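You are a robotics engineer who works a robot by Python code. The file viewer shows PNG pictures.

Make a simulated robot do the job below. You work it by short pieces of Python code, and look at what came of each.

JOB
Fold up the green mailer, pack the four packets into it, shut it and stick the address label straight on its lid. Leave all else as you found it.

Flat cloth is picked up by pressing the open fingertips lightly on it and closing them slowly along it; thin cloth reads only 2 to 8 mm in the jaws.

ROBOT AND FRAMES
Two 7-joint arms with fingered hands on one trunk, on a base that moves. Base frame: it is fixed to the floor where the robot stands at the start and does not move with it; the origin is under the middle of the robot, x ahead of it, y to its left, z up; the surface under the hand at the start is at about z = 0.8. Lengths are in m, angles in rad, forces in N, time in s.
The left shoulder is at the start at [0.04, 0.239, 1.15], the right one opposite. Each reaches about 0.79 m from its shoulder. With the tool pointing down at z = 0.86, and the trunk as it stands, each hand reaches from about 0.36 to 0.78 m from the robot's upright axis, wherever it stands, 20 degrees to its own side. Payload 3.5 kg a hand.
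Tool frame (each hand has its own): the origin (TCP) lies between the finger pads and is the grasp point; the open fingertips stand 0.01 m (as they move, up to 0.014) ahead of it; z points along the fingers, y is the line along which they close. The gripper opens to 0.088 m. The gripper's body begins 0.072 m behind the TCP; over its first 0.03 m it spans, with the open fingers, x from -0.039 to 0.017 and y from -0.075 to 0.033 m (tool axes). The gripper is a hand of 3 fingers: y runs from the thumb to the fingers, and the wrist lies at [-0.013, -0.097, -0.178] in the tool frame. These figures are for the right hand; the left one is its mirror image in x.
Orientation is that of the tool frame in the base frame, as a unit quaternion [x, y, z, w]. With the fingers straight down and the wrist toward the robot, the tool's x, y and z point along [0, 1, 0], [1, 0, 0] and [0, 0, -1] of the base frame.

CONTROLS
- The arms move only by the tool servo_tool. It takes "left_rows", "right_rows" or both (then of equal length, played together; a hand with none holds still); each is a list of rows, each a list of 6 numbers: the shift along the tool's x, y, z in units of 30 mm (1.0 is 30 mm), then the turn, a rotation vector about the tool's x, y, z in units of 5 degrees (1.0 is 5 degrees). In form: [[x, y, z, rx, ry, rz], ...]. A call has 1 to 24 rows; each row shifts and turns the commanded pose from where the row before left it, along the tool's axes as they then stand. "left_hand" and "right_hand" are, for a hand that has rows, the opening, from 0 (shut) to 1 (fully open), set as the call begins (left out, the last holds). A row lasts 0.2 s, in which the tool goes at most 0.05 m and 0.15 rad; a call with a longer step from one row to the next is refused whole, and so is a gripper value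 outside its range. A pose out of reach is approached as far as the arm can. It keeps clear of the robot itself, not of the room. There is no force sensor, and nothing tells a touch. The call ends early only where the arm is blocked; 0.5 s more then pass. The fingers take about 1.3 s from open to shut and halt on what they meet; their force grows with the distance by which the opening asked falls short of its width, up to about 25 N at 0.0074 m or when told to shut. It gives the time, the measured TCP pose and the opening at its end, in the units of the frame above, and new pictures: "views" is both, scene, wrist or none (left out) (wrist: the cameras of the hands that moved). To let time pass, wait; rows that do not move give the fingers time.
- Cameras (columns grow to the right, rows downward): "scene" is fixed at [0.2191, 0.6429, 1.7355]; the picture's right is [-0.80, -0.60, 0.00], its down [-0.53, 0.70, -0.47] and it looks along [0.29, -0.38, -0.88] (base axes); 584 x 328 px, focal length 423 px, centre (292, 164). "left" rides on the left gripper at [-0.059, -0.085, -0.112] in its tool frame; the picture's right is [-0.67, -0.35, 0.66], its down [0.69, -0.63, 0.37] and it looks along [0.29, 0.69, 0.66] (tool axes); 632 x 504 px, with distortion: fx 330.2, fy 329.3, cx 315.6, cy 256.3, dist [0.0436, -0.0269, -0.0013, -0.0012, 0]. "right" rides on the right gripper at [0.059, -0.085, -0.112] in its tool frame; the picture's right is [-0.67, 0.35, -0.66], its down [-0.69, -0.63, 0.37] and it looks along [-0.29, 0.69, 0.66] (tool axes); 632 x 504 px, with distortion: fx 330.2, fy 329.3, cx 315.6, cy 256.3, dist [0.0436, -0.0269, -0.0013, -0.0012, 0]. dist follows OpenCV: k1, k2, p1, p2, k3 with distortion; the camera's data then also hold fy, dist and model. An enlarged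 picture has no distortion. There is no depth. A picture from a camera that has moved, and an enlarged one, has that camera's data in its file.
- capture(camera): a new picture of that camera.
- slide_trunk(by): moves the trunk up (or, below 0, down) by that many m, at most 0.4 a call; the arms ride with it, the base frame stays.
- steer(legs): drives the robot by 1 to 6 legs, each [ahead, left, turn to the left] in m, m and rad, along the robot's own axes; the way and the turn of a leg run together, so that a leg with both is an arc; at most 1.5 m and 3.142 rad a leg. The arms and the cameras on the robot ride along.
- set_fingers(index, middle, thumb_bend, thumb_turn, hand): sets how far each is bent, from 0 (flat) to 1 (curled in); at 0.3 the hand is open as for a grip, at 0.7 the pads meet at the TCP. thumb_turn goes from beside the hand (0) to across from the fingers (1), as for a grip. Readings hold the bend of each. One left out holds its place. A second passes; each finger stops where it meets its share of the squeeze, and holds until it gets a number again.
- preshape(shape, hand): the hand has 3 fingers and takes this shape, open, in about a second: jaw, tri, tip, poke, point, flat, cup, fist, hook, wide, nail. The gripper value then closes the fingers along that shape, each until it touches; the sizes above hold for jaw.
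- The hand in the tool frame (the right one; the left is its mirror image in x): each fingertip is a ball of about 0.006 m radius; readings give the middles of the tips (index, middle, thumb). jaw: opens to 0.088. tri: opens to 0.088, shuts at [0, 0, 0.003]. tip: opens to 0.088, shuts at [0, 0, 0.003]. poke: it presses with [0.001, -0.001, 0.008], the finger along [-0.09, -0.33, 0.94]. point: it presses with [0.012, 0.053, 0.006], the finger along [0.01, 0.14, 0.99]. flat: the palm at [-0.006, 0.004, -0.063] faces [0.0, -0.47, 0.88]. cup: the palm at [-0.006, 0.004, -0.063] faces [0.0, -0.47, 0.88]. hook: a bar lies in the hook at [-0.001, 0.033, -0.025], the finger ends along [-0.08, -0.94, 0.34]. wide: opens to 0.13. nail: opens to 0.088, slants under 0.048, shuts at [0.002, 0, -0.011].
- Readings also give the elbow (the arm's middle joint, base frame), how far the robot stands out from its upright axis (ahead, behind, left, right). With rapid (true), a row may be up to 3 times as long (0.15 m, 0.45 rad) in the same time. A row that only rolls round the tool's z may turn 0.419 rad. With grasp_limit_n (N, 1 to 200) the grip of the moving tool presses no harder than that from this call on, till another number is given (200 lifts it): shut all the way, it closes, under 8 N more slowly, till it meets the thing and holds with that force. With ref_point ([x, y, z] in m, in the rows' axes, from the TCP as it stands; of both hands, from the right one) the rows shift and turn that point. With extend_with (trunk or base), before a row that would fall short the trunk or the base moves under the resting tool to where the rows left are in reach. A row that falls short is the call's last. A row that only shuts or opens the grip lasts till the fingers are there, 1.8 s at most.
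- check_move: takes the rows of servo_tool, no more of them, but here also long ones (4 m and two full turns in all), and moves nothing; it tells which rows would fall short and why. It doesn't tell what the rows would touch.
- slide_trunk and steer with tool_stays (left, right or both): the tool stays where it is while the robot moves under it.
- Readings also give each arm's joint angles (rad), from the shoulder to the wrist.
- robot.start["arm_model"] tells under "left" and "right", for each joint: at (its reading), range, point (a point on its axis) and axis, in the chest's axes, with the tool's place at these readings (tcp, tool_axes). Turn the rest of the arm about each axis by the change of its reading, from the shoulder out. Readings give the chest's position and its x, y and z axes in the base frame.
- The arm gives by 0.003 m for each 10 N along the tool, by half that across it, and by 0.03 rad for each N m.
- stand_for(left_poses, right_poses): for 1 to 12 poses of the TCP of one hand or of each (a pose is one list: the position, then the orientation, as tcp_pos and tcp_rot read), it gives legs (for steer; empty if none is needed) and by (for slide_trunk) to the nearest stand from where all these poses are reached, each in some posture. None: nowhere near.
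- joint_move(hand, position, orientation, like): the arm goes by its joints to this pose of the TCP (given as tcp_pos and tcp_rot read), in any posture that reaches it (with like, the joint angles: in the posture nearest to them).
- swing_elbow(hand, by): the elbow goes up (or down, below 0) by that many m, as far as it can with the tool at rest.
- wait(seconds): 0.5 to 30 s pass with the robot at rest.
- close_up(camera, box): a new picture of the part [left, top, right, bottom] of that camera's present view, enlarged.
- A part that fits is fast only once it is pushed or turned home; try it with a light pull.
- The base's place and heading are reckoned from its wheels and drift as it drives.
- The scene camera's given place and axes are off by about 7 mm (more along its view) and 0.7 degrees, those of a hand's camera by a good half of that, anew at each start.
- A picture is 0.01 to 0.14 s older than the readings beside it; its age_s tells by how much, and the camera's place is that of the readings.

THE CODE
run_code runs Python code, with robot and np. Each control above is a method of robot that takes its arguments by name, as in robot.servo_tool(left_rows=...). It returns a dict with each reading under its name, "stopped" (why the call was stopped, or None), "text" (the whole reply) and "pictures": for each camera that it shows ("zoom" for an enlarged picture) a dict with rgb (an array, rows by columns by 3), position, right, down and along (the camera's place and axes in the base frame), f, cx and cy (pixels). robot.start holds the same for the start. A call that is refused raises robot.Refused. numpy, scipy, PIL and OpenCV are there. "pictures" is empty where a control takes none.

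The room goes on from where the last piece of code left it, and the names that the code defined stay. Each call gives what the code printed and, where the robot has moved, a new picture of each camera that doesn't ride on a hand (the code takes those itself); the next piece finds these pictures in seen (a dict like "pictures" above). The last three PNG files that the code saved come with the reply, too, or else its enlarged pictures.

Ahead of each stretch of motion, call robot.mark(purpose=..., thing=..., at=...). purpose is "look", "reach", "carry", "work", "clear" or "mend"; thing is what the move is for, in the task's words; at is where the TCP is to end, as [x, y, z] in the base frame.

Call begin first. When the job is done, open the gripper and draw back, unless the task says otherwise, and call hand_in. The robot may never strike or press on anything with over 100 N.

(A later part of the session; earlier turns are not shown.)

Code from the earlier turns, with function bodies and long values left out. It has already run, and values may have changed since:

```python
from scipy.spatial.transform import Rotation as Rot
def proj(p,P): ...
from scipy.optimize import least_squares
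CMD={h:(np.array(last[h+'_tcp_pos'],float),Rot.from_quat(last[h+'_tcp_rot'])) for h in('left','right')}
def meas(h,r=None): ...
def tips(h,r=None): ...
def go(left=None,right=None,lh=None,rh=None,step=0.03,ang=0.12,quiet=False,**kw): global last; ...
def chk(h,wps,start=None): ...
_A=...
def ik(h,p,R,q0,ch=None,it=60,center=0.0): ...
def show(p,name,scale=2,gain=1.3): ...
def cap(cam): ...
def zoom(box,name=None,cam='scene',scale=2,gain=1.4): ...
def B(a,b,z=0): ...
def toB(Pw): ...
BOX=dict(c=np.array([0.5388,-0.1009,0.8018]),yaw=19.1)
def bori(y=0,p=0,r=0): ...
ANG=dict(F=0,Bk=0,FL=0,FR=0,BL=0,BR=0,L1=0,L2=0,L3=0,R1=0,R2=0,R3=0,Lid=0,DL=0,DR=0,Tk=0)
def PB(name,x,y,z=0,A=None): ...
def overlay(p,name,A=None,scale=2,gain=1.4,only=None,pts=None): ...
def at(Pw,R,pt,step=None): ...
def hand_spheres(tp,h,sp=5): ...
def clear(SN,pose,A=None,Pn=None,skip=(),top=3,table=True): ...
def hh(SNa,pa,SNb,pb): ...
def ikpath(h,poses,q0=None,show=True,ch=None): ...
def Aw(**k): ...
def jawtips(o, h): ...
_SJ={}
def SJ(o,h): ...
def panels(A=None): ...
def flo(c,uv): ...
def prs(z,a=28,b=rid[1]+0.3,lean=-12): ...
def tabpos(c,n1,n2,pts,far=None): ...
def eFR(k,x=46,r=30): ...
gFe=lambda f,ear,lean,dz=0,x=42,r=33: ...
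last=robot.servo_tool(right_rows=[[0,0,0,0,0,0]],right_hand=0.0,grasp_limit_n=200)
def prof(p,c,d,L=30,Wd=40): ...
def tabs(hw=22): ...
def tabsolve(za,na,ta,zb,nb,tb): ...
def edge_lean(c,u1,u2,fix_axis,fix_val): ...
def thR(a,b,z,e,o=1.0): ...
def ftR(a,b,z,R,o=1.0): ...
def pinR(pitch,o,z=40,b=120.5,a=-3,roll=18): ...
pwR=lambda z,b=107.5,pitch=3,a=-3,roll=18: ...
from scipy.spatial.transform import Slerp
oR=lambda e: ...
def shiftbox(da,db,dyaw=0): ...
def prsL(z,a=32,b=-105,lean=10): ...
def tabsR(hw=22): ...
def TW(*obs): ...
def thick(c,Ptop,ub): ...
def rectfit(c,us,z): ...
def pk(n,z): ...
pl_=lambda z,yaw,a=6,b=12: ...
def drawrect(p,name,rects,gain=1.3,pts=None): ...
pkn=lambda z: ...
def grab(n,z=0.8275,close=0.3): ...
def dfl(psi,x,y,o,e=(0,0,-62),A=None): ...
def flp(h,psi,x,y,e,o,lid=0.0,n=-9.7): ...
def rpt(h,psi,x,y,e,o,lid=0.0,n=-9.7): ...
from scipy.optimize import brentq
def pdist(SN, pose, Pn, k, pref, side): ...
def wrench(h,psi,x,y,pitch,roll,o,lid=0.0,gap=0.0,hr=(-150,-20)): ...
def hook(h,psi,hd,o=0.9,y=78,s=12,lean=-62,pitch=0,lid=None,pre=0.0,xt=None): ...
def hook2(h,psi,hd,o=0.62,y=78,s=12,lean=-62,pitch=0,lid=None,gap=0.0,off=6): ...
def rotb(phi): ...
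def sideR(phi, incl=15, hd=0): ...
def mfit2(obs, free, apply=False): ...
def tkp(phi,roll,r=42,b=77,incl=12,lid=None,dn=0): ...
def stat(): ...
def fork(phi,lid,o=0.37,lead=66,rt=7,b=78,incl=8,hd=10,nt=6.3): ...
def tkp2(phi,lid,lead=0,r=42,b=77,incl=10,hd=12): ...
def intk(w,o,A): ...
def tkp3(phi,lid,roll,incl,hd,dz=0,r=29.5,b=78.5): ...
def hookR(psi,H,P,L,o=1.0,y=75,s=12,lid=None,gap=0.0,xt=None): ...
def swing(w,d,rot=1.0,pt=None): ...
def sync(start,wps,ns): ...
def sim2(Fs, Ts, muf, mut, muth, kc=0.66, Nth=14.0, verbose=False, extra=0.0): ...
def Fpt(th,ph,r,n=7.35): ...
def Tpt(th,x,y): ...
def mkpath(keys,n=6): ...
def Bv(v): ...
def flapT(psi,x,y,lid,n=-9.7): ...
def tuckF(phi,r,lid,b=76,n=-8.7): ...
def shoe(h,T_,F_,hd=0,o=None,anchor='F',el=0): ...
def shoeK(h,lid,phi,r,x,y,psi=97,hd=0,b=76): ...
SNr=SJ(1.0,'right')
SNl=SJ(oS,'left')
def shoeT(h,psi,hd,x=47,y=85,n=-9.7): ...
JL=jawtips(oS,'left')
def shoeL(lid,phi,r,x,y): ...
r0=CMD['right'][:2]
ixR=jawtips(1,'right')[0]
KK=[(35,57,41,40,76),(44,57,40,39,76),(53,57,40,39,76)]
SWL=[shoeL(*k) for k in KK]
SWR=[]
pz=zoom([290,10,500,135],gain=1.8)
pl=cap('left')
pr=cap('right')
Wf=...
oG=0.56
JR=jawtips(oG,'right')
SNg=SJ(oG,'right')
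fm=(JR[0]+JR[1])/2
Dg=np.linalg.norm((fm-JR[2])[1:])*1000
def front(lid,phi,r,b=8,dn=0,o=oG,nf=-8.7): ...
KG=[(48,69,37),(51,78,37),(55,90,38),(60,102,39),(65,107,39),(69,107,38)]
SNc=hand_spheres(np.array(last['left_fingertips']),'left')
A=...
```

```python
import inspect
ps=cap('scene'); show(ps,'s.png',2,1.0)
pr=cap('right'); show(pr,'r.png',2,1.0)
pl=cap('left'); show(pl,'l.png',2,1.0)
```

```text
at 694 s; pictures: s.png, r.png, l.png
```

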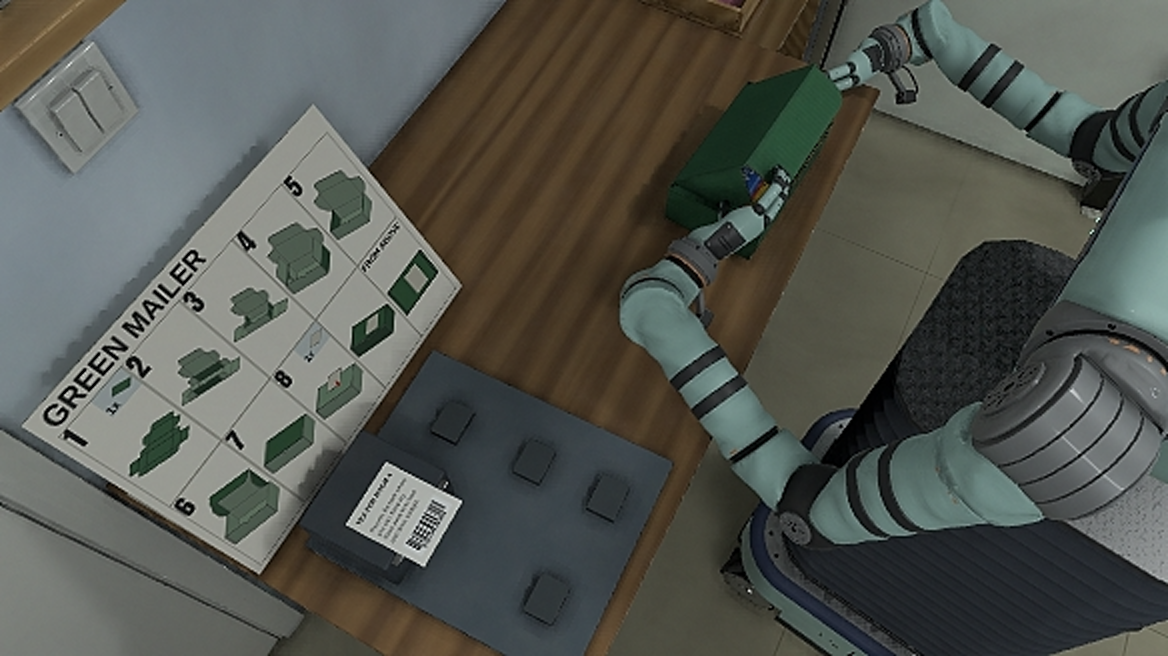

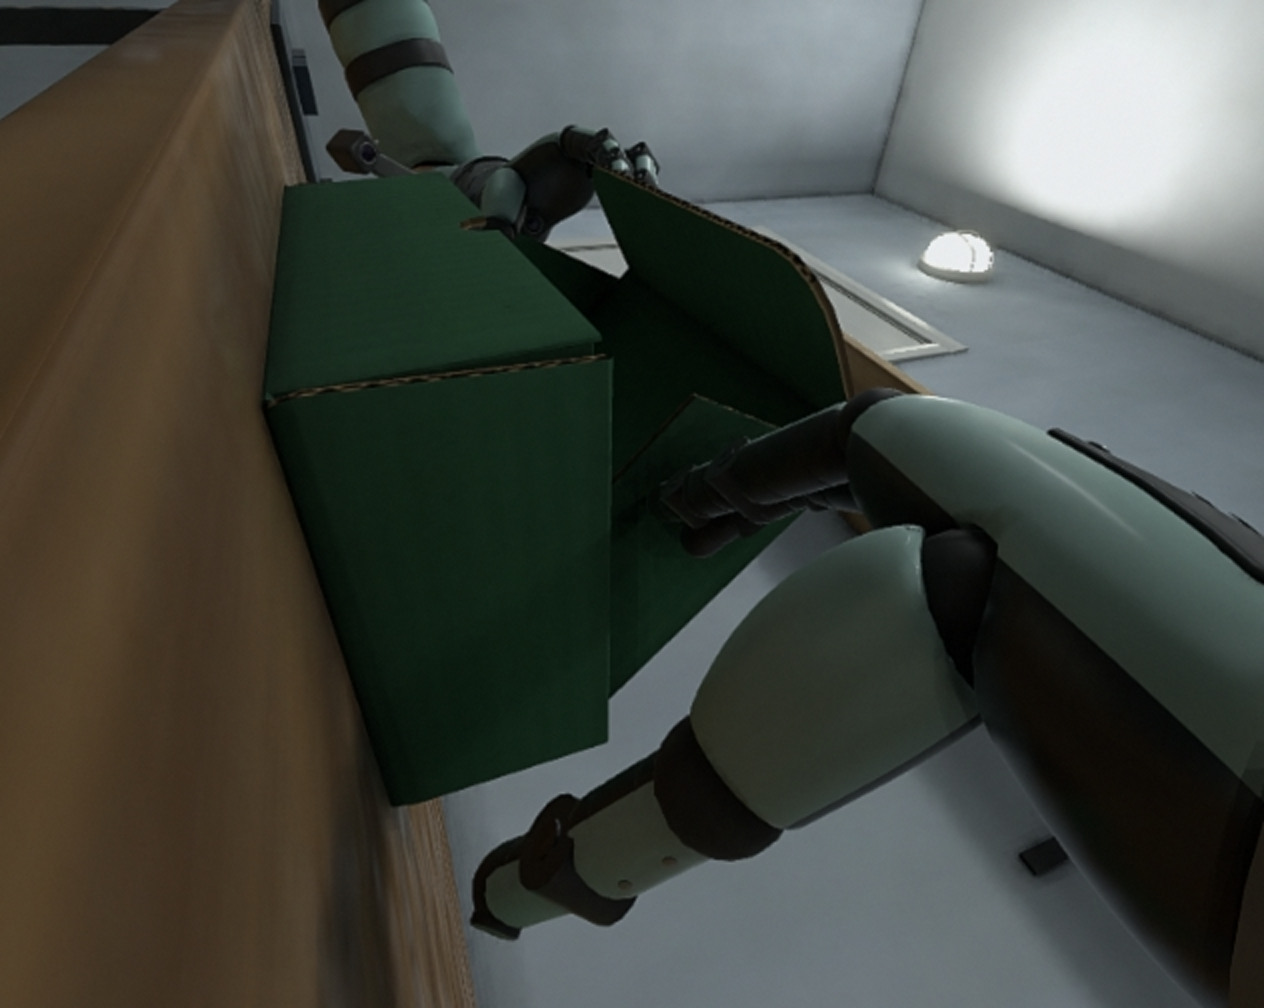

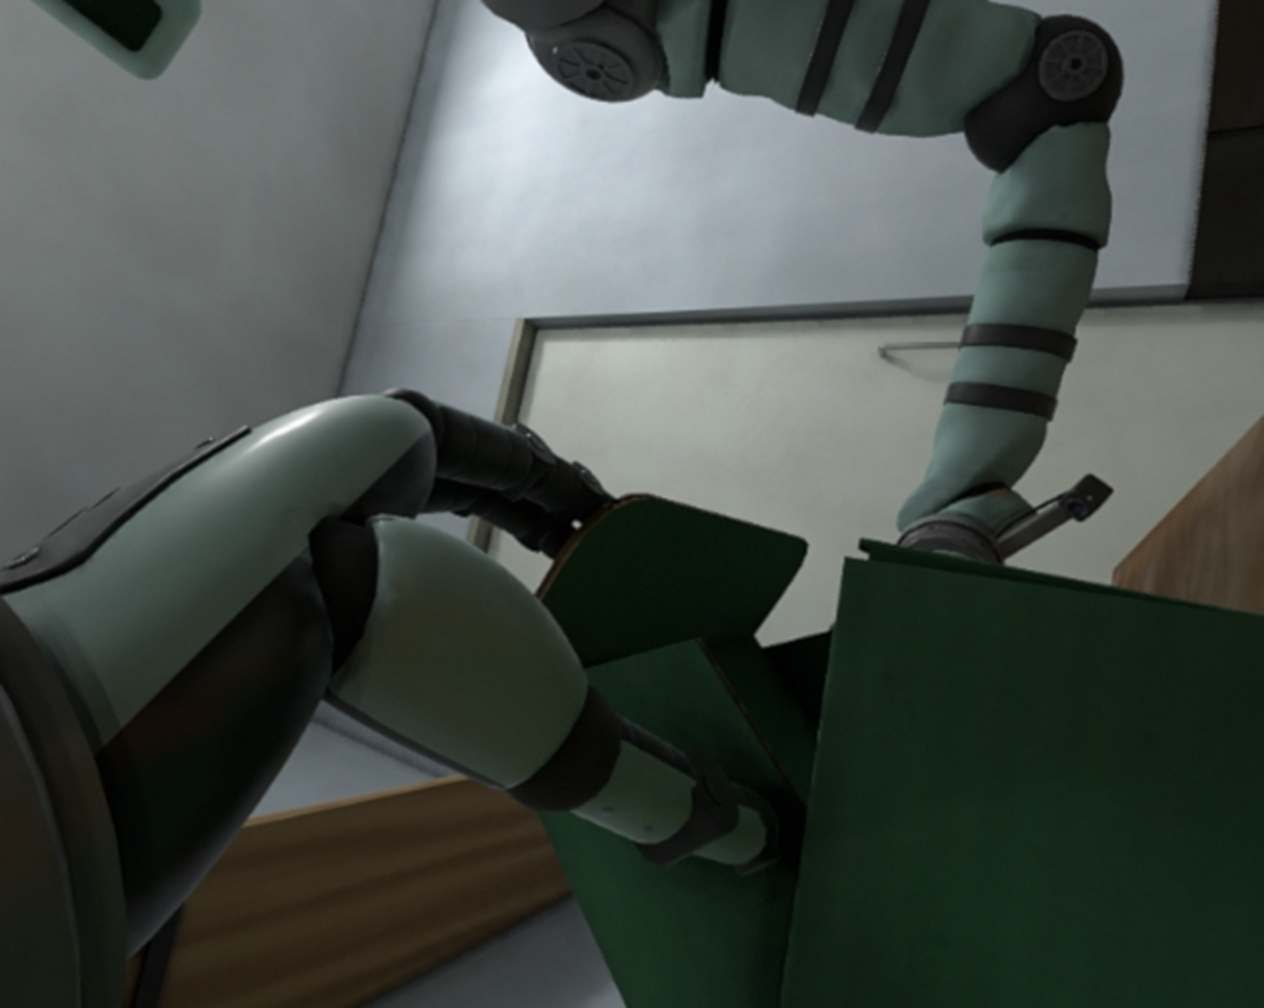

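```python
print(oG,KG)
W=[]
for k in KG:
    w,A,yf,pit=front(*k); W.append(w)
    print(k,'tcp',w[0].round(3),'yf %.0f pit %.0f'%(yf,pit),clear(SJ(oG,'right'),w,A), 'tuck tip',PB('Tk',58,0,-1.35,A).round(0))
q=ikpath('right',W)
print(_A['right']['rg'].round(2), np.array(last['right_joint angles']).round(2))
print(last['text'])
```

```text
0.56 [(48, 69, 37), (51, 78, 37), (55, 90, 38), (60, 102, 39), (65, 107, 39), (69, 107, 38)]
(48, 69, 37) tcp [ 0.45  -0.076  0.948] yf 98 pit -3 [(-0.6, 'th2', 'Tk'), (-0.4, 'mid3', 'Lid'), (72.5, 'th2', 'F')] tuck tip [-75.   0. 127.]
(51, 78, 37) tcp [ 0.448 -0.077  0.94 ] yf 96 pit 4 [(-0.6, 'th2', 'Tk'), (-0.4, 'mid3', 'Lid'), (59.9, 'th2', 'F')] tuck tip [-74.   0. 111.]
(55, 90, 38) tcp [ 0.446 -0.077  0.928] yf 93 pit 13 [(-0.6, 'th2', 'Tk'), (-0.3, 'mid3', 'Lid'), (43.3, 'th2', 'F')] tuck tip [-68.   0.  93.]
(60, 102, 39) tcp [ 0.446 -0.077  0.914] yf 87 pit 21 [(-0.6, 'th2', 'Tk'), (-0.3, 'mid3', 'Lid'), (26.2, 'th2', 'F')] tuck tip [-59.   0.  76.]
(65, 107, 39) tcp [ 0.446 -0.077  0.904] yf 83 pit 26 [(-0.6, 'th2', 'Tk'), (-0.3, 'mid3', 'Lid'), (14.2, 'th2', 'F')] tuck tip [-54.   0.  64.]
(69, 107, 38) tcp [ 0.444 -0.077  0.897] yf 82 pit 29 [(-0.6, 'th2', 'Tk'), (-0.3, 'mid3', 'Lid'), (6.8, 'th2', 'F')] tuck tip [-54.   0.  55.]
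  q [ 0.61 -0.4  -0.1   2.14  0.58 -2.6   1.  ] e 0.000 m 0.00 elb [ 0.19 -0.11  0.9 ]
  q [ 0.52 -0.23 -0.26  2.22  0.58 -2.44  1.05] e 0.000 m 0.17 elb [ 0.18 -0.15  0.88]
  q [ 0.44 -0.   -0.43  2.29  0.48 -2.17  1.11] e 0.000 m 0.22 elb [ 0.17 -0.22  0.86]
  q [ 0.39  0.17 -0.57  2.32  0.31 -1.91  1.17] e 0.000 m 0.20 elb [ 0.16 -0.27  0.86]
  q [ 0.35  0.26 -0.65  2.32  0.16 -1.75  1.21] e 0.000 m 0.20 elb [ 0.15 -0.3   0.86]
  q [ 0.33  0.3  -0.69  2.31  0.07 -1.66  1.23] e 0.000 m 0.20 elb [ 0.14 -0.31  0.86]
[[-1.15  2.97]
 [-0.4   2.57]
 [-2.57  2.57]
 [ 0.03  2.51]
 [-2.86  2.86]
 [-2.86  2.86]
 [-3.    3.  ]] [ 0.2   0.46  0.14  1.6   2.4  -1.43 -1.65]
t: 683.4
left_tcp_pos: [0.4347, 0.0058, 0.9127]
left_tcp_rot: [0.776, -0.153, 0.304, 0.53]
left_gripper_width: 0.074
left_shape: wide
left_bend: [0.36, 0.36, 0.36, 0.98]
left_fingertips: [[-0.0046, 0.0435, 0.0028], [0.0093, 0.0425, 0.0035], [-0.0002, -0.0456, 0.0016]]
left_joint angles: [0.407, 0.202, -0.173, 1.574, 2.487, -1.583, -1.655]
left_elbow: [0.1652, 0.2863, 0.863]
right_tcp_pos: [0.4832, -0.2257, 0.8602]
right_tcp_rot: [0.049, 0.857, 0.365, 0.36]
right_gripper_width: 0.0784
right_shape: jaw
right_bend: [0.32, 0.3, 0.36, 0.97]
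right_fingertips: [[0.0054, 0.0484, 0.0028], [-0.0092, 0.0509, 0.0028], [0.0, -0.0499, 0.0005]]
right_joint angles: [0.199, 0.463, 0.145, 1.597, 2.398, -1.426, -1.648]
right_elbow: [0.1051, -0.3759, 0.8745]
left joints allow a turn about the tool's z of: [2.618, -1.571]
right joints allow a turn about the tool's z of: [1.396, -6.283]
trunk travel left (down, up): [-0.225, 0.23]
robot x, y, heading: [-0.0025, 0.0029, 0.002]
stands out: [0.503, 0.23, 0.346, 0.462]
chest position: [0.0155, -0.0011, 1.1468]
chest axes: [[0.9898, 0.0001, -0.1424], [0.0, 1.0, 0.0008], [0.1424, -0.0008, 0.9898]]
at 694 s; pictures: none, as the robot has not moved
```

```python
def front2(lid,phi,r,b=8,roll=20,dn=0,o=oG,gap=0.0,gt=0.0):
    J=jawtips(o,'right'); A=Aw(Lid=lid,Tk=phi); Pn=panels(A); T_=PB('Tk',r,b,-9.9-dn-gt,A)
    def mk(pit):
        R=bori(0,pit,0); ax=R.apply((J[0]+J[1])/2-J[2]); ax/=np.linalg.norm(ax)
        R=Rot.from_rotvec(ax*np.radians(roll))*R
        return at(B(*T_),R,J[2])[:2]
    def g(pit):
        w=mk(pit); Q=toB(w[0]+w[1].apply(J[:2])); M=Pn['Lid'][0]; L=(Q-M[:3,3])@M[:3,:3]
        return (-2.7-L[:,2]).min()-6-gap
    pit=brentq(g,-30,60); w=mk(pit); Q=toB(w[0]+w[1].apply(J[:2])); M=Pn['Lid'][0]; L=(Q-M[:3,3])@M[:3,:3]
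    return w,A,L,pit
for ro in (0,15,25,35):
    W=[]; print('roll',ro)
    for k in KG:
        w,A,L,pit=front2(*k,roll=ro); W.append(w)
        if k in (KG[0],KG[-1]): print(k,'z',w[1].apply([0,0,1]).round(2),'pit %.0f'%pit,L.round(0).tolist(),clear(SJ(oG,'right'),w,A))
    ikpath('right',[W[0],W[2],W[-1]])
```

```text
roll 0
(48, 69, 37) z [-0.04 -0.   -1.  ] pit -3 [[99.0, 14.0, -9.0], [99.0, -1.0, -9.0]] [(-0.2, 'th2', 'Tk'), (-0.1, 'mid3', 'Lid'), (72.8, 'th2', 'F')]
(69, 107, 38) z [ 0.49  0.04 -0.87] pit 29 [[84.0, 14.0, -9.0], [83.0, -1.0, -9.0]] [(-0.2, 'th2', 'Tk'), (-0.1, 'mid3', 'Lid'), (6.7, 'th2', 'F')]
  q [ 0.61 -0.4  -0.1   2.14  0.58 -2.6   1.  ] e 0.000 m 0.00 elb [ 0.19 -0.11  0.9 ]
  q [ 0.43 -0.02 -0.42  2.29  0.46 -2.15  1.08] e 0.000 m 0.22 elb [ 0.16 -0.21  0.86]
  q [ 0.31  0.29 -0.68  2.31  0.05 -1.64  1.2 ] e 0.000 m 0.20 elb [ 0.13 -0.3   0.85]
roll 15
(48, 69, 37) z [-0.03  0.26 -0.97] pit -1 [[102.0, 13.0, -12.0], [99.0, -1.0, -9.0]] [(-0.2, 'th2', 'Tk'), (-0.1, 'mid3', 'Lid'), (72.8, 'th2', 'F')]
(69, 107, 38) z [ 0.48  0.3  -0.82] pit 31 [[87.0, 13.0, -11.0], [83.0, -1.0, -9.0]] [(-0.2, 'th2', 'Tk'), (-0.1, 'mid3', 'Lid'), (6.7, 'th2', 'F')]
  q [ 0.57 -0.24 -0.05  2.22  0.96 -2.58  1.25] e 0.000 m 0.16 elb [ 0.19 -0.15  0.89]
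  q [ 0.37  0.12 -0.34  2.35  0.65 -1.91  1.13] e 0.000 m 0.16 elb [ 0.15 -0.26  0.85]
  q [ 0.17  0.31 -0.52  2.34  0.16 -1.25  1.04] e 0.000 m 0.17 elb [ 0.09 -0.32  0.85]
roll 25
(48, 69, 37) z [-0.02  0.42 -0.91] pit 0 [[103.0, 13.0, -14.0], [98.0, -0.0, -9.0]] [(-0.2, 'th2', 'Tk'), (-0.1, 'mid3', 'Lid'), (72.8, 'th2', 'F')]
(69, 107, 38) z [ 0.46  0.46 -0.76] pit 32 [[88.0, 13.0, -13.0], [83.0, -0.0, -9.0]] [(-0.2, 'th2', 'Tk'), (-0.1, 'mid3', 'Lid'), (6.7, 'th2', 'F')]
  q [ 0.54  0.07 -0.13  2.25  1.18 -2.32  1.44] e 0.000 m 0.26 elb [ 0.2  -0.24  0.87]
  q [ 0.31  0.18 -0.27  2.36  0.75 -1.69  1.07] e 0.000 m 0.16 elb [ 0.14 -0.28  0.85]
  q [ 0.08  0.27 -0.38  2.31  0.35 -1.01  0.81] e 0.000 m 0.20 elb [ 0.06 -0.31  0.85]
roll 35
(48, 69, 37) z [-0.01  0.57 -0.82] pit 1 [[105.0, 12.0, -15.0], [98.0, 1.0, -9.0]] [(-0.2, 'th2', 'Tk'), (-0.1, 'mid3', 'Lid'), (60.8, 'palm', 'DR')]
(69, 107, 38) z [ 0.41  0.61 -0.68] pit 33 [[90.0, 12.0, -14.0], [82.0, 1.0, -9.0]] [(-0.2, 'th2', 'Tk'), (-0.1, 'mid3', 'Lid'), (6.7, 'th2', 'F')]
  q [ 0.49  0.29 -0.17  2.26  1.21 -1.93  1.44] e 0.000 m 0.25 elb [ 0.19 -0.31  0.88]
  q [ 0.25  0.25 -0.21  2.33  0.85 -1.45  1.01] e 0.000 m 0.18 elb [ 0.12 -0.31  0.85]
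  q [ 0.04  0.28 -0.29  2.26  0.62 -0.83  0.61] e 0.000 m 0.25 elb [ 0.05 -0.32  0.85]
at 694 s; pictures: none, as the robot has not moved
```

```python
RO=20
wG,A,L,pit=front2(47,71,37,roll=RO)
p0,R0_=CMD['right']; sl=Slerp([0,1],Rot.concatenate([R0_,wG[1]])); print(np.degrees((R0_.inv()*wG[1]).magnitude()), toB(p0), toB(wG[0]))
def tb(a,b,z,t): return (B(a,b,z),sl(t))
PT=[tb(-12,-160,72,0.02),tb(-20,-165,115,0.25),tb(-32,-125,168,0.55),tb(-38,-55,188,0.85),(wG[0]+Bv([-0.004,0,0.020]),wG[1])]
P=sync(CMD['right'],PT,[2,4,5,5,4])
SL=hand_spheres(np.array(last['left_fingertips']),'left')
for i,w in enumerate(P):
    print(i,clear(SJ(1.0,'right'),w,top=1),clear(SJ(0.56,'right'),w,top=1),hh(SJ(0.56,'right'),w,SL,meas('left')))
q=ikpath('right',P[::2]+[P[-1]])
r=chk('right',P+[wG])
```

```text
99.19724294831039 [ -10.1633 -144.0672   56.2046] [-27.3925   6.4454 149.2546]
0 [(10.9, 'idx3', 'DR')] [(12.2, 'idx3', 'R2')] (197.3, 'idx2', 'idx3')
1 [(17.5, 'idx3', 'DR')] [(23.5, 'idx3', 'R2')] (202.9, 'idx2', 'mid3')
2 [(16.8, 'idx3', 'DR')] [(30.9, 'idx3', 'DR')] (201.8, 'idx2', 'mid3')
3 [(16.4, 'idx3', 'DR')] [(30.4, 'idx2', 'DR')] (201.7, 'idx2', 'mid3')
4 [(16.3, 'idx3', 'DR')] [(30.0, 'idx2', 'DR')] (202.6, 'idx2', 'mid3')
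5 [(18.8, 'idx3', 'DR')] [(30.2, 'idx2', 'DR')] (204.3, 'idx2', 'mid3')
6 [(16.7, 'idx3', 'DR')] [(22.8, 'idx3', 'DR')] (197.7, 'idx2', 'mid3')
7 [(18.0, 'idx3', 'Lid')] [(16.9, 'idx3', 'DR')] (191.7, 'idx3', 'mid3')
8 [(22.7, 'idx3', 'Lid')] [(14.8, 'idx3', 'Lid')] (185.6, 'idx3', 'mid3')
9 [(30.0, 'idx3', 'Lid')] [(15.6, 'idx3', 'Lid')] (180.1, 'idx3', 'mid3')
10 [(38.0, 'idx3', 'Lid')] [(21.5, 'idx3', 'Lid')] (175.2, 'idx3', 'mid3')
11 [(32.4, 'th2', 'Tk')] [(23.1, 'th2', 'Tk')] (164.0, 'idx3', 'mid3')
12 [(24.1, 'th2', 'Tk')] [(16.0, 'th2', 'Tk')] (153.1, 'idx3', 'mid3')
13 [(25.4, 'th2', 'Tk')] [(19.8, 'th2', 'Tk')] (142.4, 'idx3', 'mid3')
14 [(33.3, 'th2', 'Tk')] [(26.5, 'th2', 'Tk')] (131.9, 'idx3', 'mid3')
15 [(41.4, 'th2', 'Tk')] [(28.6, 'mid3', 'Lid')] (121.6, 'idx3', 'mid3')
16 [(39.0, 'th2', 'Tk')] [(23.5, 'mid3', 'Lid')] (105.9, 'th2', 'mid3')
17 [(35.6, 'mid3', 'Lid')] [(19.0, 'mid3', 'Lid')] (89.0, 'th2', 'mid3')
18 [(31.3, 'mid3', 'Lid')] [(15.2, 'mid3', 'Lid')] (72.1, 'th2', 'mid3')
19 [(26.9, 'mid3', 'Lid')] [(11.4, 'mid3', 'Lid')] (55.1, 'th2', 'mid3')
  q [ 0.2   0.45  0.19  1.62  2.37 -1.46 -1.59] e 0.000 m 0.49 elb [ 0.11 -0.37  0.87]
  q [ 0.17  0.46  0.22  1.72  2.29 -1.38 -1.42] e 0.000 m 0.57 elb [ 0.1  -0.38  0.87]
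  q [ 0.13  0.51  0.22  1.88  2.11 -1.21 -1.15] e 0.000 m 0.64 elb [ 0.08 -0.39  0.88]
  q [ 0.1   0.59  0.18  2.03  1.87 -1.05 -0.78] e 0.000 m 0.48 elb [ 0.08 -0.41  0.89]
  q [ 0.12  0.69  0.11  2.18  1.57 -0.99 -0.28] e 0.000 m 0.33 elb [ 0.09 -0.44  0.91]
  q [ 0.2   0.76  0.06  2.3   1.36 -1.13  0.26] e 0.000 m 0.22 elb [ 0.11 -0.45  0.93]
  q [ 0.34  0.78 -0.05  2.37  1.24 -1.36  0.74] e 0.000 m 0.15 elb [ 0.15 -0.45  0.94]
  q [ 0.52  0.8  -0.19  2.39  1.27 -1.63  1.19] e 0.000 m 0.12 elb [ 0.2  -0.44  0.95]
  q [ 0.68  0.79 -0.35  2.37  1.32 -1.81  1.53] e 0.000 m 0.15 elb [ 0.24 -0.43  0.97]
  q [ 0.8   0.75 -0.49  2.31  1.35 -1.92  1.77] e 0.000 m 0.20 elb [ 0.26 -0.41  0.98]
  q [ 0.87  0.73 -0.57  2.28  1.37 -1.94  1.89] e 0.000 m 0.24 elb [ 0.28 -0.4   0.99]
every row is in reach
right fingertips at the last pose, as now bent (base frame): [[0.504, -0.069, 0.952], [0.504, -0.082, 0.946], [0.404, -0.081, 0.951]]
at 697 s; pictures: scene
```

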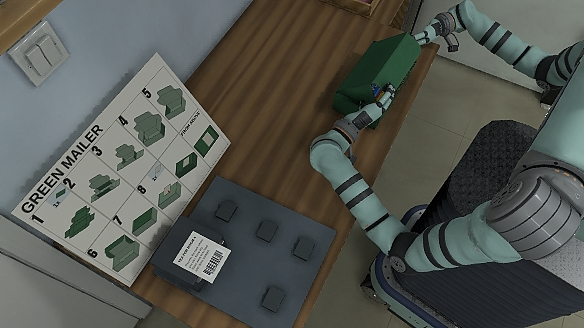

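```python
A88=Aw(DR=88,DL=88)
print([clear(SJ(0.8,'right'),w,A88,top=1)[0][0] for w in P])
ti=tips('left')[0]; Rr=Rot.from_rotvec(Bv([1,0,0])*np.radians(6.5))
pl_,Rl_=CMD['left']; wl=(ti+Rr.apply(pl_-ti),Rr*Rl_)
print('thumb from',toB(tips('left')[2]).round(1),'to',toB(ti+Rr.apply(tips('left')[2]-ti)).round(1))
PT=[tb(-12,-161,72,0.02),tb(-20,-170,115,0.25),tb(-32,-130,172,0.55),tb(-38,-55,190,0.85),(wG[0]+Bv([-0.004,0,0.020]),wG[1])]
P=sync(CMD['right'],PT,[2,4,5,5,4])
robot.mark(purpose='reach',thing='lid and tuck flap of the green mailer',at=P[-1][0].tolist())
go(left=sync(CMD['left'],[wl],[2]),right=P,rh=oG,step=0.045,ang=0.149)
print(np.array(last['right_fingertips']),jawtips(oG,'right')); print(toB(tips('right')).round(1),toB(tips('left')).round(1))
pr=cap('right'); overlay(pr,'r.png',gain=1.8); pl=cap('left'); overlay(pl,'l.png',gain=1.8)
ps=zoom([290,10,500,135]); overlay(ps,'s.png',gain=1.6)
```

```text
[6.4, 14.5, 16.4, 18.4, 20.7, 23.2, 17.5, 15.8, 17.3, 22.3, 29.9, 27.6, 19.5, 22.2, 29.7, 36.1, 31.7, 27.7, 23.6, 19.4]
thumb from [-10.7 105.7  77.1] to [-10.7 112.5  81.1]
left tcp [0.433  0.0098 0.9156] err mm [ 1.3 -0.1  0.8] ang [-0.3 -0.1  0.4] w 0.0745 bend [0.37, 0.36, 0.35, 0.98]
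right tcp [ 0.4484 -0.0769  0.9708] err mm [ 0.6  1.6 -0.3] ang [-0.   0.1  0. ] w 0.0492 bend [0.48, 0.47, 0.48, 1.0]
[[ 0.0052  0.0306  0.0035]
 [-0.0087  0.0304  0.0032]
 [-0.0001 -0.0316  0.0026]] [[ 0.0053  0.0306  0.0052]
 [-0.0092  0.0308  0.0061]
 [-0.0003 -0.031   0.005 ]]
[[ -0.1  13.9 167.5]
 [ -0.3   0.7 163. ]
 [-62.3   8.9 166.5]] [[-67.8  75.  139.8]
 [-56.4  74.1 147.7]
 [-12.9 111.3  82.1]]
at 702 s; pictures: scene, r.png, l.png, s.png
```

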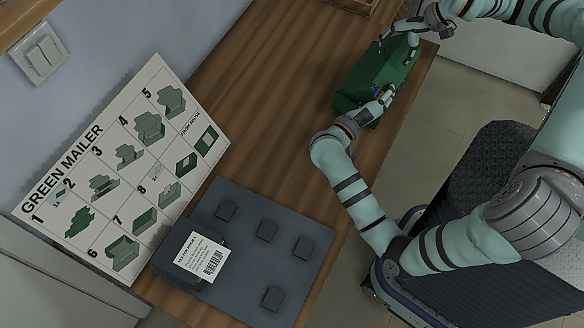

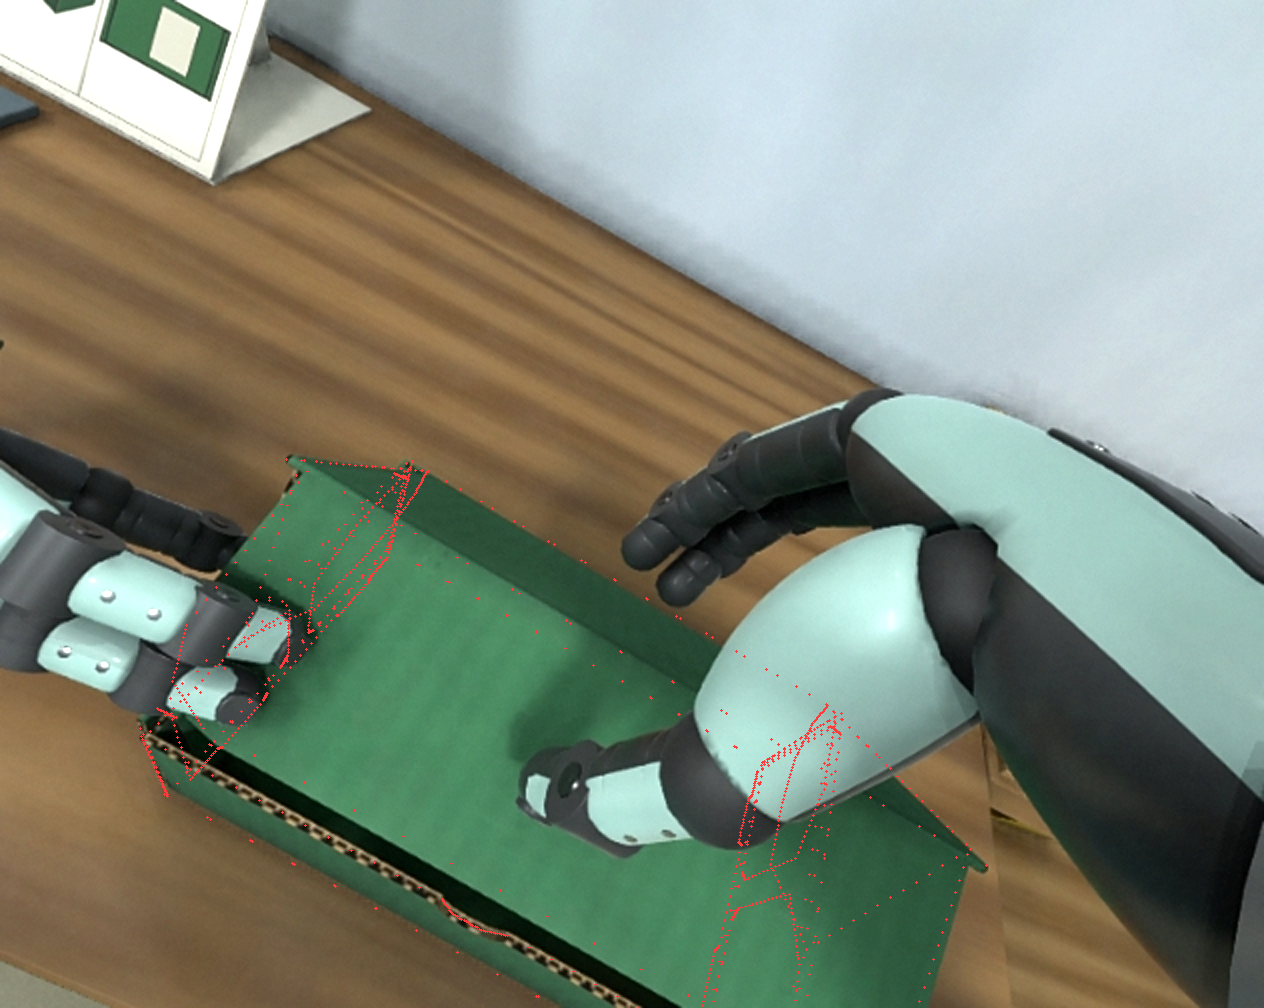

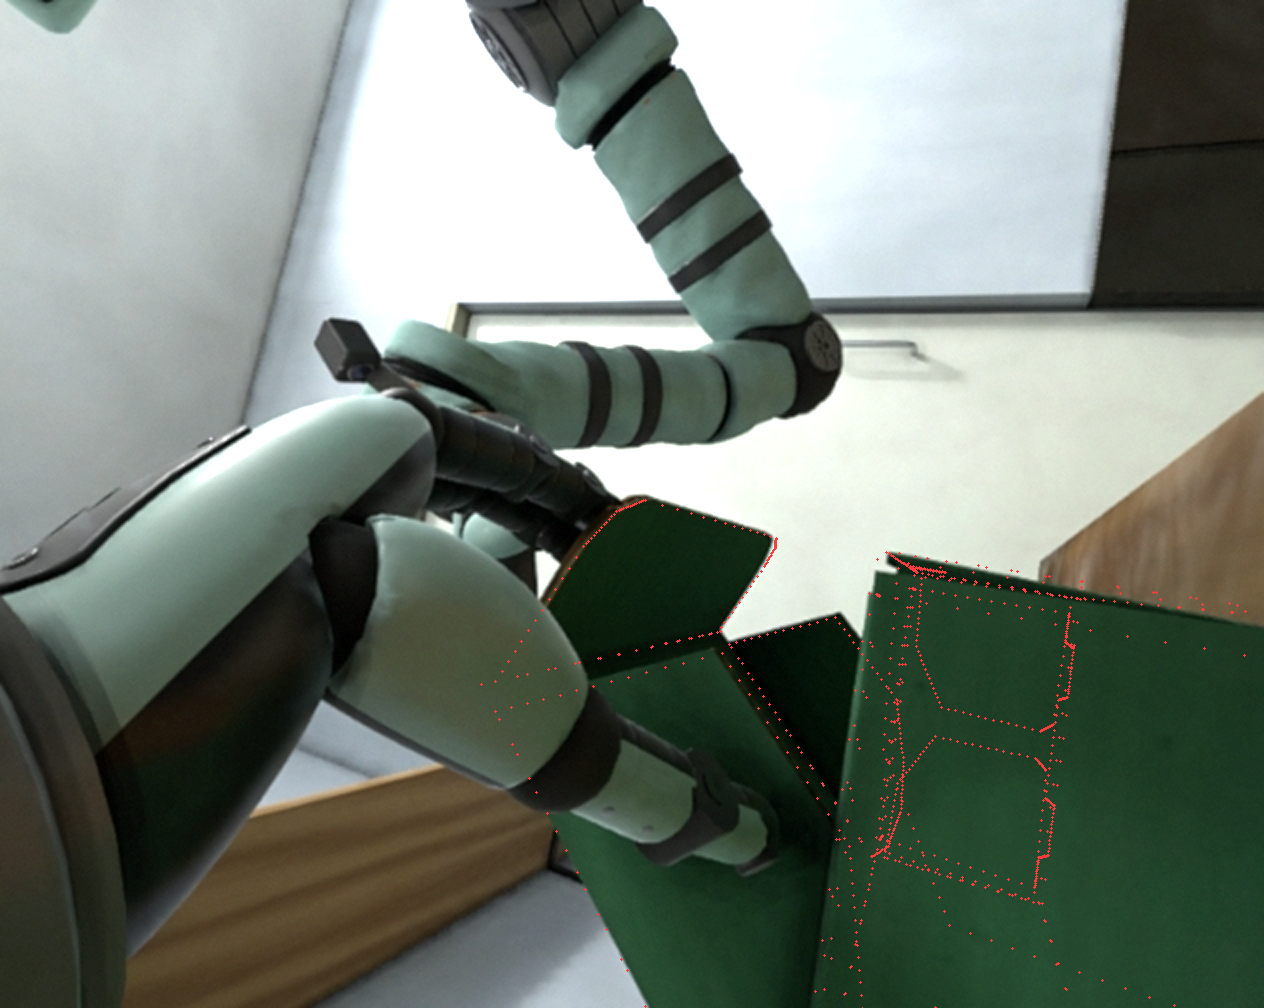

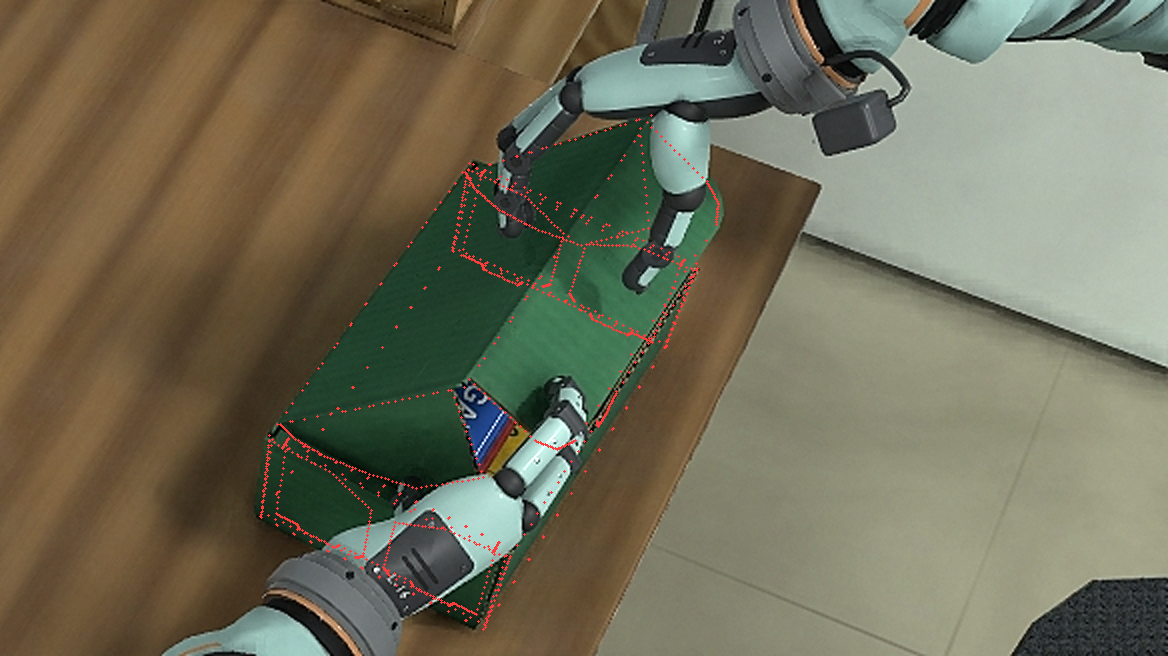

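```python
Pn=panels(); print(Pn['DR'][1],Pn['DL'][1],Pn['Tk'][1],Pn['Lid'][1])
for dr in (102,95,90,88,85,80,70):
    A=Aw(DR=dr); print(dr,[ (proj(pl,B(*PB('DR',x,y,0,A)))*2+0.5).round(0).tolist() for x,y in Pn['DR'][1]], PB('DR',*Pn['DR'][1][2],-2.7,A).round(1))
for dr in (94,90,88,85):
    A=Aw(DL=dr); print(dr,[ (proj(pl,B(*PB('DL',x,y,0,A)))*2+0.5).round(0).tolist() for x,y in Pn['DL'][1]])
z=zoom([300,240,480,420],'z.png','left',gain=3.0)
```

```text
[(0, 2), (10, 3), (25, 13), (40, 30), (55, 53.6), (55, 97), (0, 116)] [(0, -2), (10, -3), (25, -13), (40, -30), (55, -53.6), (55, -97), (0, -116)] [(0, -95), (42, -95), (53, -90), (58, -79), (58, 79), (53, 90), (42, 95), (0, 95)] [(0, -100.5), (123.5, -100.5), (123.5, 100.5), (0, 100.5)]
102 [[871.0, 856.0], [888.0, 846.0], [900.0, 812.0], [903.0, 762.0], [896.0, 699.0], [835.0, 617.0], [729.0, 644.0]] [ 40.4 -97.9  56.7]
95 [[871.0, 856.0], [888.0, 845.0], [902.0, 809.0], [905.0, 759.0], [899.0, 695.0], [839.0, 615.0], [729.0, 644.0]] [  40.3 -101.    56.7]
90 [[871.0, 856.0], [888.0, 844.0], [902.0, 808.0], [906.0, 757.0], [900.0, 694.0], [840.0, 615.0], [729.0, 644.0]] [  40.4 -103.2   56.8]
88 [[871.0, 856.0], [888.0, 844.0], [902.0, 807.0], [906.0, 756.0], [900.0, 693.0], [841.0, 615.0], [729.0, 644.0]] [  40.5 -104.1   56.8]
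85 [[871.0, 856.0], [888.0, 844.0], [902.0, 806.0], [906.0, 755.0], [900.0, 692.0], [841.0, 615.0], [729.0, 644.0]] [  40.7 -105.4   57. ]
80 [[871.0, 856.0], [888.0, 843.0], [902.0, 805.0], [905.0, 754.0], [899.0, 692.0], [842.0, 615.0], [729.0, 644.0]] [  41.  -107.5   57.4]
70 [[871.0, 856.0], [888.0, 842.0], [900.0, 804.0], [902.0, 752.0], [896.0, 692.0], [840.0, 617.0], [729.0, 644.0]] [  42.1 -111.6   58.5]
94 [[773.0, 1253.0], [815.0, 1228.0], [851.0, 1139.0], [862.0, 1008.0], [850.0, 846.0], [722.0, 653.0], [495.0, 711.0]]
90 [[773.0, 1253.0], [814.0, 1232.0], [850.0, 1146.0], [861.0, 1016.0], [848.0, 853.0], [717.0, 654.0], [495.0, 711.0]]
88 [[773.0, 1253.0], [814.0, 1233.0], [849.0, 1150.0], [860.0, 1021.0], [846.0, 857.0], [714.0, 655.0], [495.0, 711.0]]
85 [[773.0, 1253.0], [813.0, 1236.0], [848.0, 1155.0], [858.0, 1028.0], [844.0, 863.0], [709.0, 657.0], [495.0, 711.0]]
at 702 s; pictures: z.png
```

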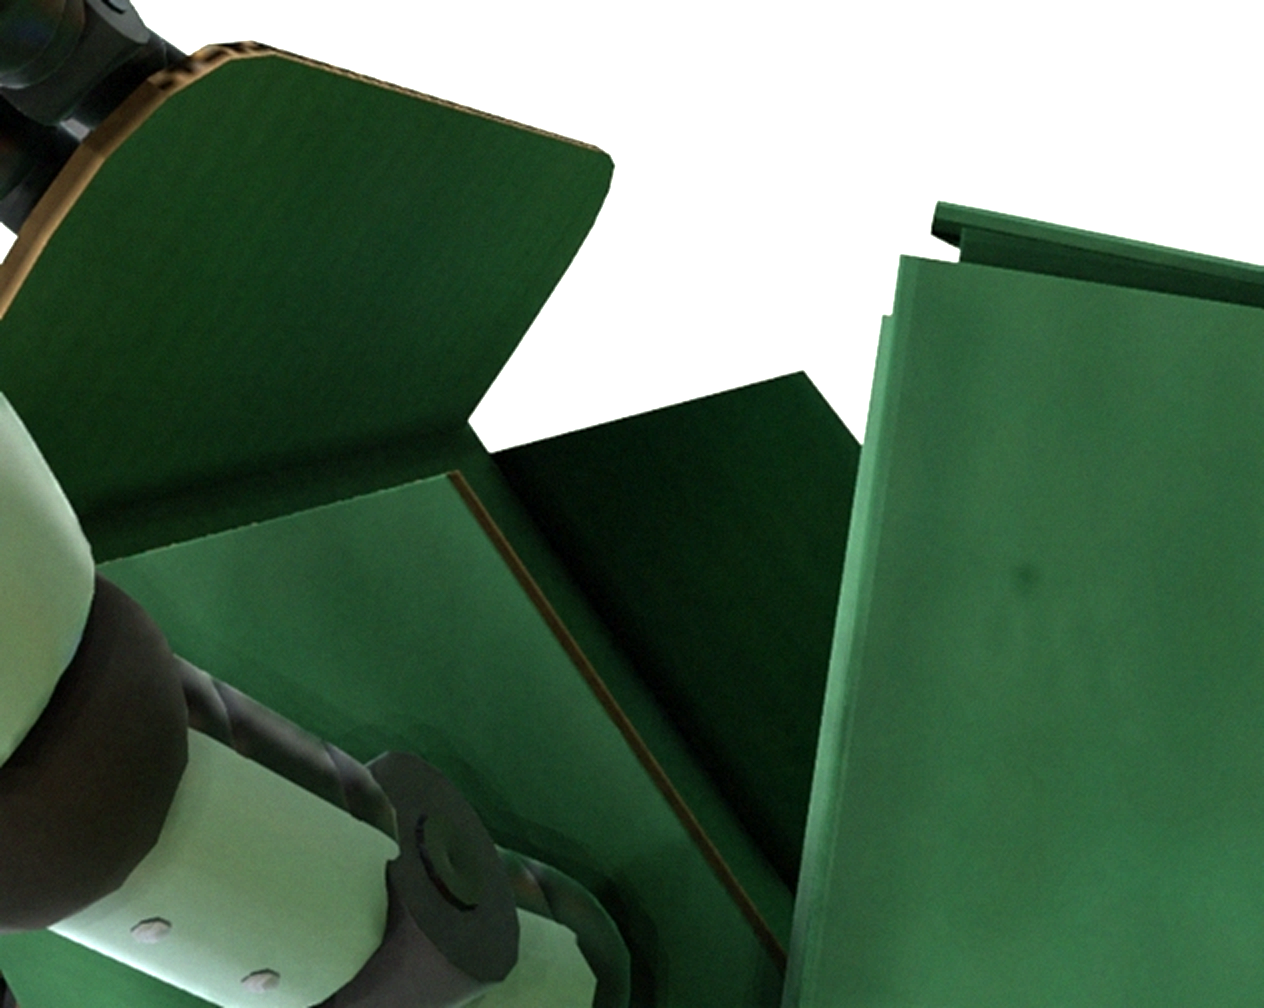

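```python
ANG['DR']=90.5; ANG['DL']=91
JG=np.array(last['right_fingertips'])
_SJ[(0.56,'right')]=hand_spheres(JG,'right')
def front3(lid,phi,r,b=8,roll=RO,dn=0,J=None,gap=0.0,gt=0.0):
    J=JG if J is None else J; A=Aw(Lid=lid,Tk=phi); Pn=panels(A); T_=PB('Tk',r,b,-9.9-dn-gt,A)
    def mk(pit):
        R=bori(0,pit,0); ax=R.apply((J[0]+J[1])/2-J[2]); ax/=np.linalg.norm(ax)
        R=Rot.from_rotvec(ax*np.radians(roll))*R
        return at(B(*T_),R,J[2])[:2]
    def LL(w):
        Q=toB(w[0]+w[1].apply(J[:2])); M=Pn['Lid'][0]; return (Q-M[:3,3])@M[:3,:3]
    pit=brentq(lambda p:(-2.7-LL(mk(p))[:,2]).min()-6-gap,-30,70); w=mk(pit)
    return w,A,LL(w),pit
print('back wall outer',PB('Bk',0,0,-2.7),PB('Bk',45,0,-2.7),PB('Bk',63,0,-2.7),Pn['Bk'][1])
def backstop(o,pit,roll,bc=8,zf=55,gap=0):
    J=jawtips(o,'left'); SN=SJ(o,'left'); Pn=panels()
    def mk(hd,a):
        R=bori(-90+hd,pit,0); ax=R.apply(J[0]-J[2]); ax/=np.linalg.norm(ax); R=Rot.from_rotvec(ax*np.radians(roll))*R
        d=toB(BOX['c']+R.apply(J[2]-J[0]))
        return at(B(a,bc-d[1]*0.35,zf),R,J[0])[:2]
    f=lambda x:[pdist(SN,mk(*x),Pn,'Bk',['idx'],-1)[0]-gap,pdist(SN,mk(*x),Pn,'Bk',['th'],-1)[0]-gap]
    x=least_squares(f,[0.5,80.]).x
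    return mk(*x),x
for o in (0.6,):
  for pit in (20,30):
    for ro in (-10,0,10):
        w,x=backstop(o,pit,ro); SN=SJ(o,'left')
        q,e,pts=ik('left',w[0],w[1],last['left_joint angles'],center=0.05)
        print(o,pit,ro,x.round(1),toB(w[0]+w[1].apply(jawtips(o,'left'))).round(0).tolist(),[pdist(SN,w,panels(),'Bk',[n],-1)[1:] for n in('idx','th')],clear(SN,w,skip=[('idx','Bk'),('th','Bk')],top=3),'e %.3f'%e,q.round(2),hh(SN,w,SJ(oG,'right'),wG))
```

```text
back wall outer [68.1991  0.     -0.0707] [69.377   0.     44.9139] [69.8482  0.     62.9077] [(0, -108.3), (65.5, -108.3), (65.5, 108.3), (0, 108.3)]
0.6 20 -10 [ 4.7 75.6] [[76.0, -14.0, 55.0], [90.0, -14.0, 52.0], [76.0, 48.0, 33.0]] [(array([ 55.2467, -13.5177,  -8.7   ]), np.str_('idx3')), (array([ 33.1836,  47.9615, -10.    ]), np.str_('th2'))] [(2.9, 'idx3', 'Lid'), (14.2, 'mid3', 'Bk'), (27.4, 'th2', 'base')] e 0.000 [ 1.07  0.24 -0.57  0.95  1.95 -1.34 -0.6 ] (69.8, 'palm', 'idx2')
0.6 20 0 [ 1.5 75.6] [[76.0, -13.0, 55.0], [90.0, -14.0, 54.0], [80.0, 48.0, 33.0]] [(array([ 55.2467, -13.4715,  -8.7   ]), np.str_('idx3')), (array([ 66.5989,  55.6557, -12.1362]), np.str_('th1'))] [(0.8, 'th1', 'Lid'), (14.5, 'mid3', 'Bk'), (21.5, 'cam', 'DL')] e 0.000 [ 1.    0.26 -0.55  1.11  1.79 -1.25 -0.65] (60.5, 'palm', 'idx2')
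0.6 20 10 [-2.  77.3] [[77.0, -13.0, 55.0], [92.0, -14.0, 57.0], [85.0, 48.0, 33.0]] [(array([ 67.1841, -14.2417,  -8.4588]), np.str_('idx3')), (array([ 65.9709,  55.9529, -12.1883]), np.str_('th1'))] [(-0.1, 'idx2', 'Lid'), (14.4, 'mid2', 'Bk'), (22.0, 'cam', 'DL')] e 0.000 [ 0.92  0.25 -0.52  1.23  1.65 -1.18 -0.73] (54.5, 'palm', 'idx2')
0.6 30 -10 [ 5.3 75.6] [[76.0, -12.0, 55.0], [90.0, -12.0, 52.0], [76.0, 45.0, 23.0]] [(array([ 55.2467, -11.8584,  -8.7   ]), np.str_('idx3')), (array([ 22.8855,  44.8798, -10.    ]), np.str_('th2'))] [(2.6, 'thb', 'Lid'), (14.3, 'mid3', 'Bk'), (17.7, 'th2', 'base')] e 0.000 [ 0.99  0.22 -0.48  0.93  2.04 -1.3  -0.8 ] (76.5, 'palm', 'idx2')
0.6 30 0 [ 1.4 75.6] [[76.0, -12.0, 55.0], [90.0, -12.0, 54.0], [80.0, 45.0, 23.0]] [(array([ 55.2467, -11.7996,  -8.7   ]), np.str_('idx3')), (array([ 66.5845,  63.4047, -12.1379]), np.str_('th1'))] [(-0.9, 'thb', 'Lid'), (14.5, 'mid3', 'Bk'), (18.3, 'th2', 'table')] e 0.000 [ 0.92  0.22 -0.46  1.07  1.91 -1.21 -0.86] (68.8, 'palm', 'idx3')
0.6 30 10 [-5.7 77.1] [[77.0, -11.0, 55.0], [92.0, -12.0, 56.0], [88.0, 44.0, 23.0]] [(array([ 67.1687, -10.1798,  -8.4633]), np.str_('idx3')), (array([ 77.2956,  69.1666, -12.7556]), np.str_('thb'))] [(-0.9, 'thb', 'Lid'), (14.4, 'mid2', 'Bk'), (18.3, 'th2', 'table')] e 0.000 [ 0.89  0.21 -0.42  1.09  1.88 -1.21 -1.02] (66.0, 'palm', 'idx3')
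at 702 s; pictures: none, as the robot has not moved
```

```python
wB,x=backstop(0.6,20,-10,zf=53)
wG,A,L,pit=front3(49.5,75,37); print(toB(wG[0]).round(1),L.round(1),pit,toB(CMD['right'][0]).round(1))
pl0,Rl0=CMD['left']; sL=Slerp([0,1],Rot.concatenate([Rl0,wB[1]])); print(toB(pl0).round(0),toB(wB[0]).round(0),np.degrees((Rl0.inv()*wB[1]).magnitude()))
t0=toB(pl0)
LP1=[(B(*(t0+[-4,18,12])),sL(0.02))]
LP2=[(B(-25,160,135),sL(0.25)),(B(45,170,115),sL(0.6)),(B(105,110,72),sL(0.9)),(wB[0]+Bv([0.02,0.012,0.002]),wB[1])]
P1=sync(CMD['left'],LP1,[2]); P2=sync(LP1[0],LP2,[2,3,3,3])
SL=hand_spheres(np.array(last['left_fingertips']),'left')
for w in P1+P2: print(clear(SL,w,A,top=1),clear(SJ(0.6,'left'),w,A,top=1),hh(SL,w,SJ(oG,'right'),wG))
r=chk('left',P1+P2+[wB])
```

```text
[-29.6   7.  140.8] [[ 99.9  12.9 -12. ]
 [ 96.8  -0.2  -8.7]] 3.2014219871205465 [-31.4   6.4 169.3]
[-41.  96. 113.] [79. 19. 46.] 65.39901893083788
[(10.9, 'th2', 'DL')] [(2.8, 'idx3', 'Tk')] (63.5, 'mid3', 'th2')
[(19.9, 'idx3', 'Tk')] [(8.9, 'idx3', 'Tk')] (73.3, 'mid3', 'th2')
[(21.5, 'mid3', 'Tk')] [(16.8, 'mid3', 'Tk')] (93.2, 'idx3', 'th2')
[(30.6, 'mid3', 'Lid')] [(30.1, 'mid3', 'Lid')] (113.9, 'mid3', 'idx3')
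[(25.6, 'idx3', 'DL')] [(29.5, 'idx3', 'DL')] (108.0, 'mid3', 'idx3')
[(29.8, 'idx3', 'DL')] [(33.5, 'idx3', 'DL')] (108.7, 'idx3', 'idx3')
[(37.6, 'idx3', 'DL')] [(40.1, 'idx3', 'DL')] (113.5, 'idx3', 'idx3')
[(27.2, 'idx3', 'Lid')] [(26.4, 'idx3', 'Lid')] (103.3, 'idx3', 'idx3')
[(27.7, 'idx3', 'Lid')] [(22.1, 'idx3', 'Lid')] (102.0, 'idx2', 'idx3')
[(31.6, 'idx3', 'Lid')] [(27.6, 'idx3', 'Lid')] (110.7, 'idx2', 'idx3')
[(26.6, 'idx3', 'Bk')] [(23.3, 'idx3', 'Bk')] (100.2, 'idx1', 'idx2')
[(21.1, 'th2', 'Bk')] [(21.1, 'idx3', 'Bk')] (95.2, 'idx1', 'idx2')
[(18.4, 'th2', 'Bk')] [(19.8, 'th2', 'Bk')] (90.9, 'palm', 'idx2')
every row is in reach
left fingertips at the last pose, as now bent (base frame): [[0.561, -0.099, 0.86], [0.575, -0.097, 0.858], [0.552, -0.017, 0.831]]
at 702 s; pictures: scene
```

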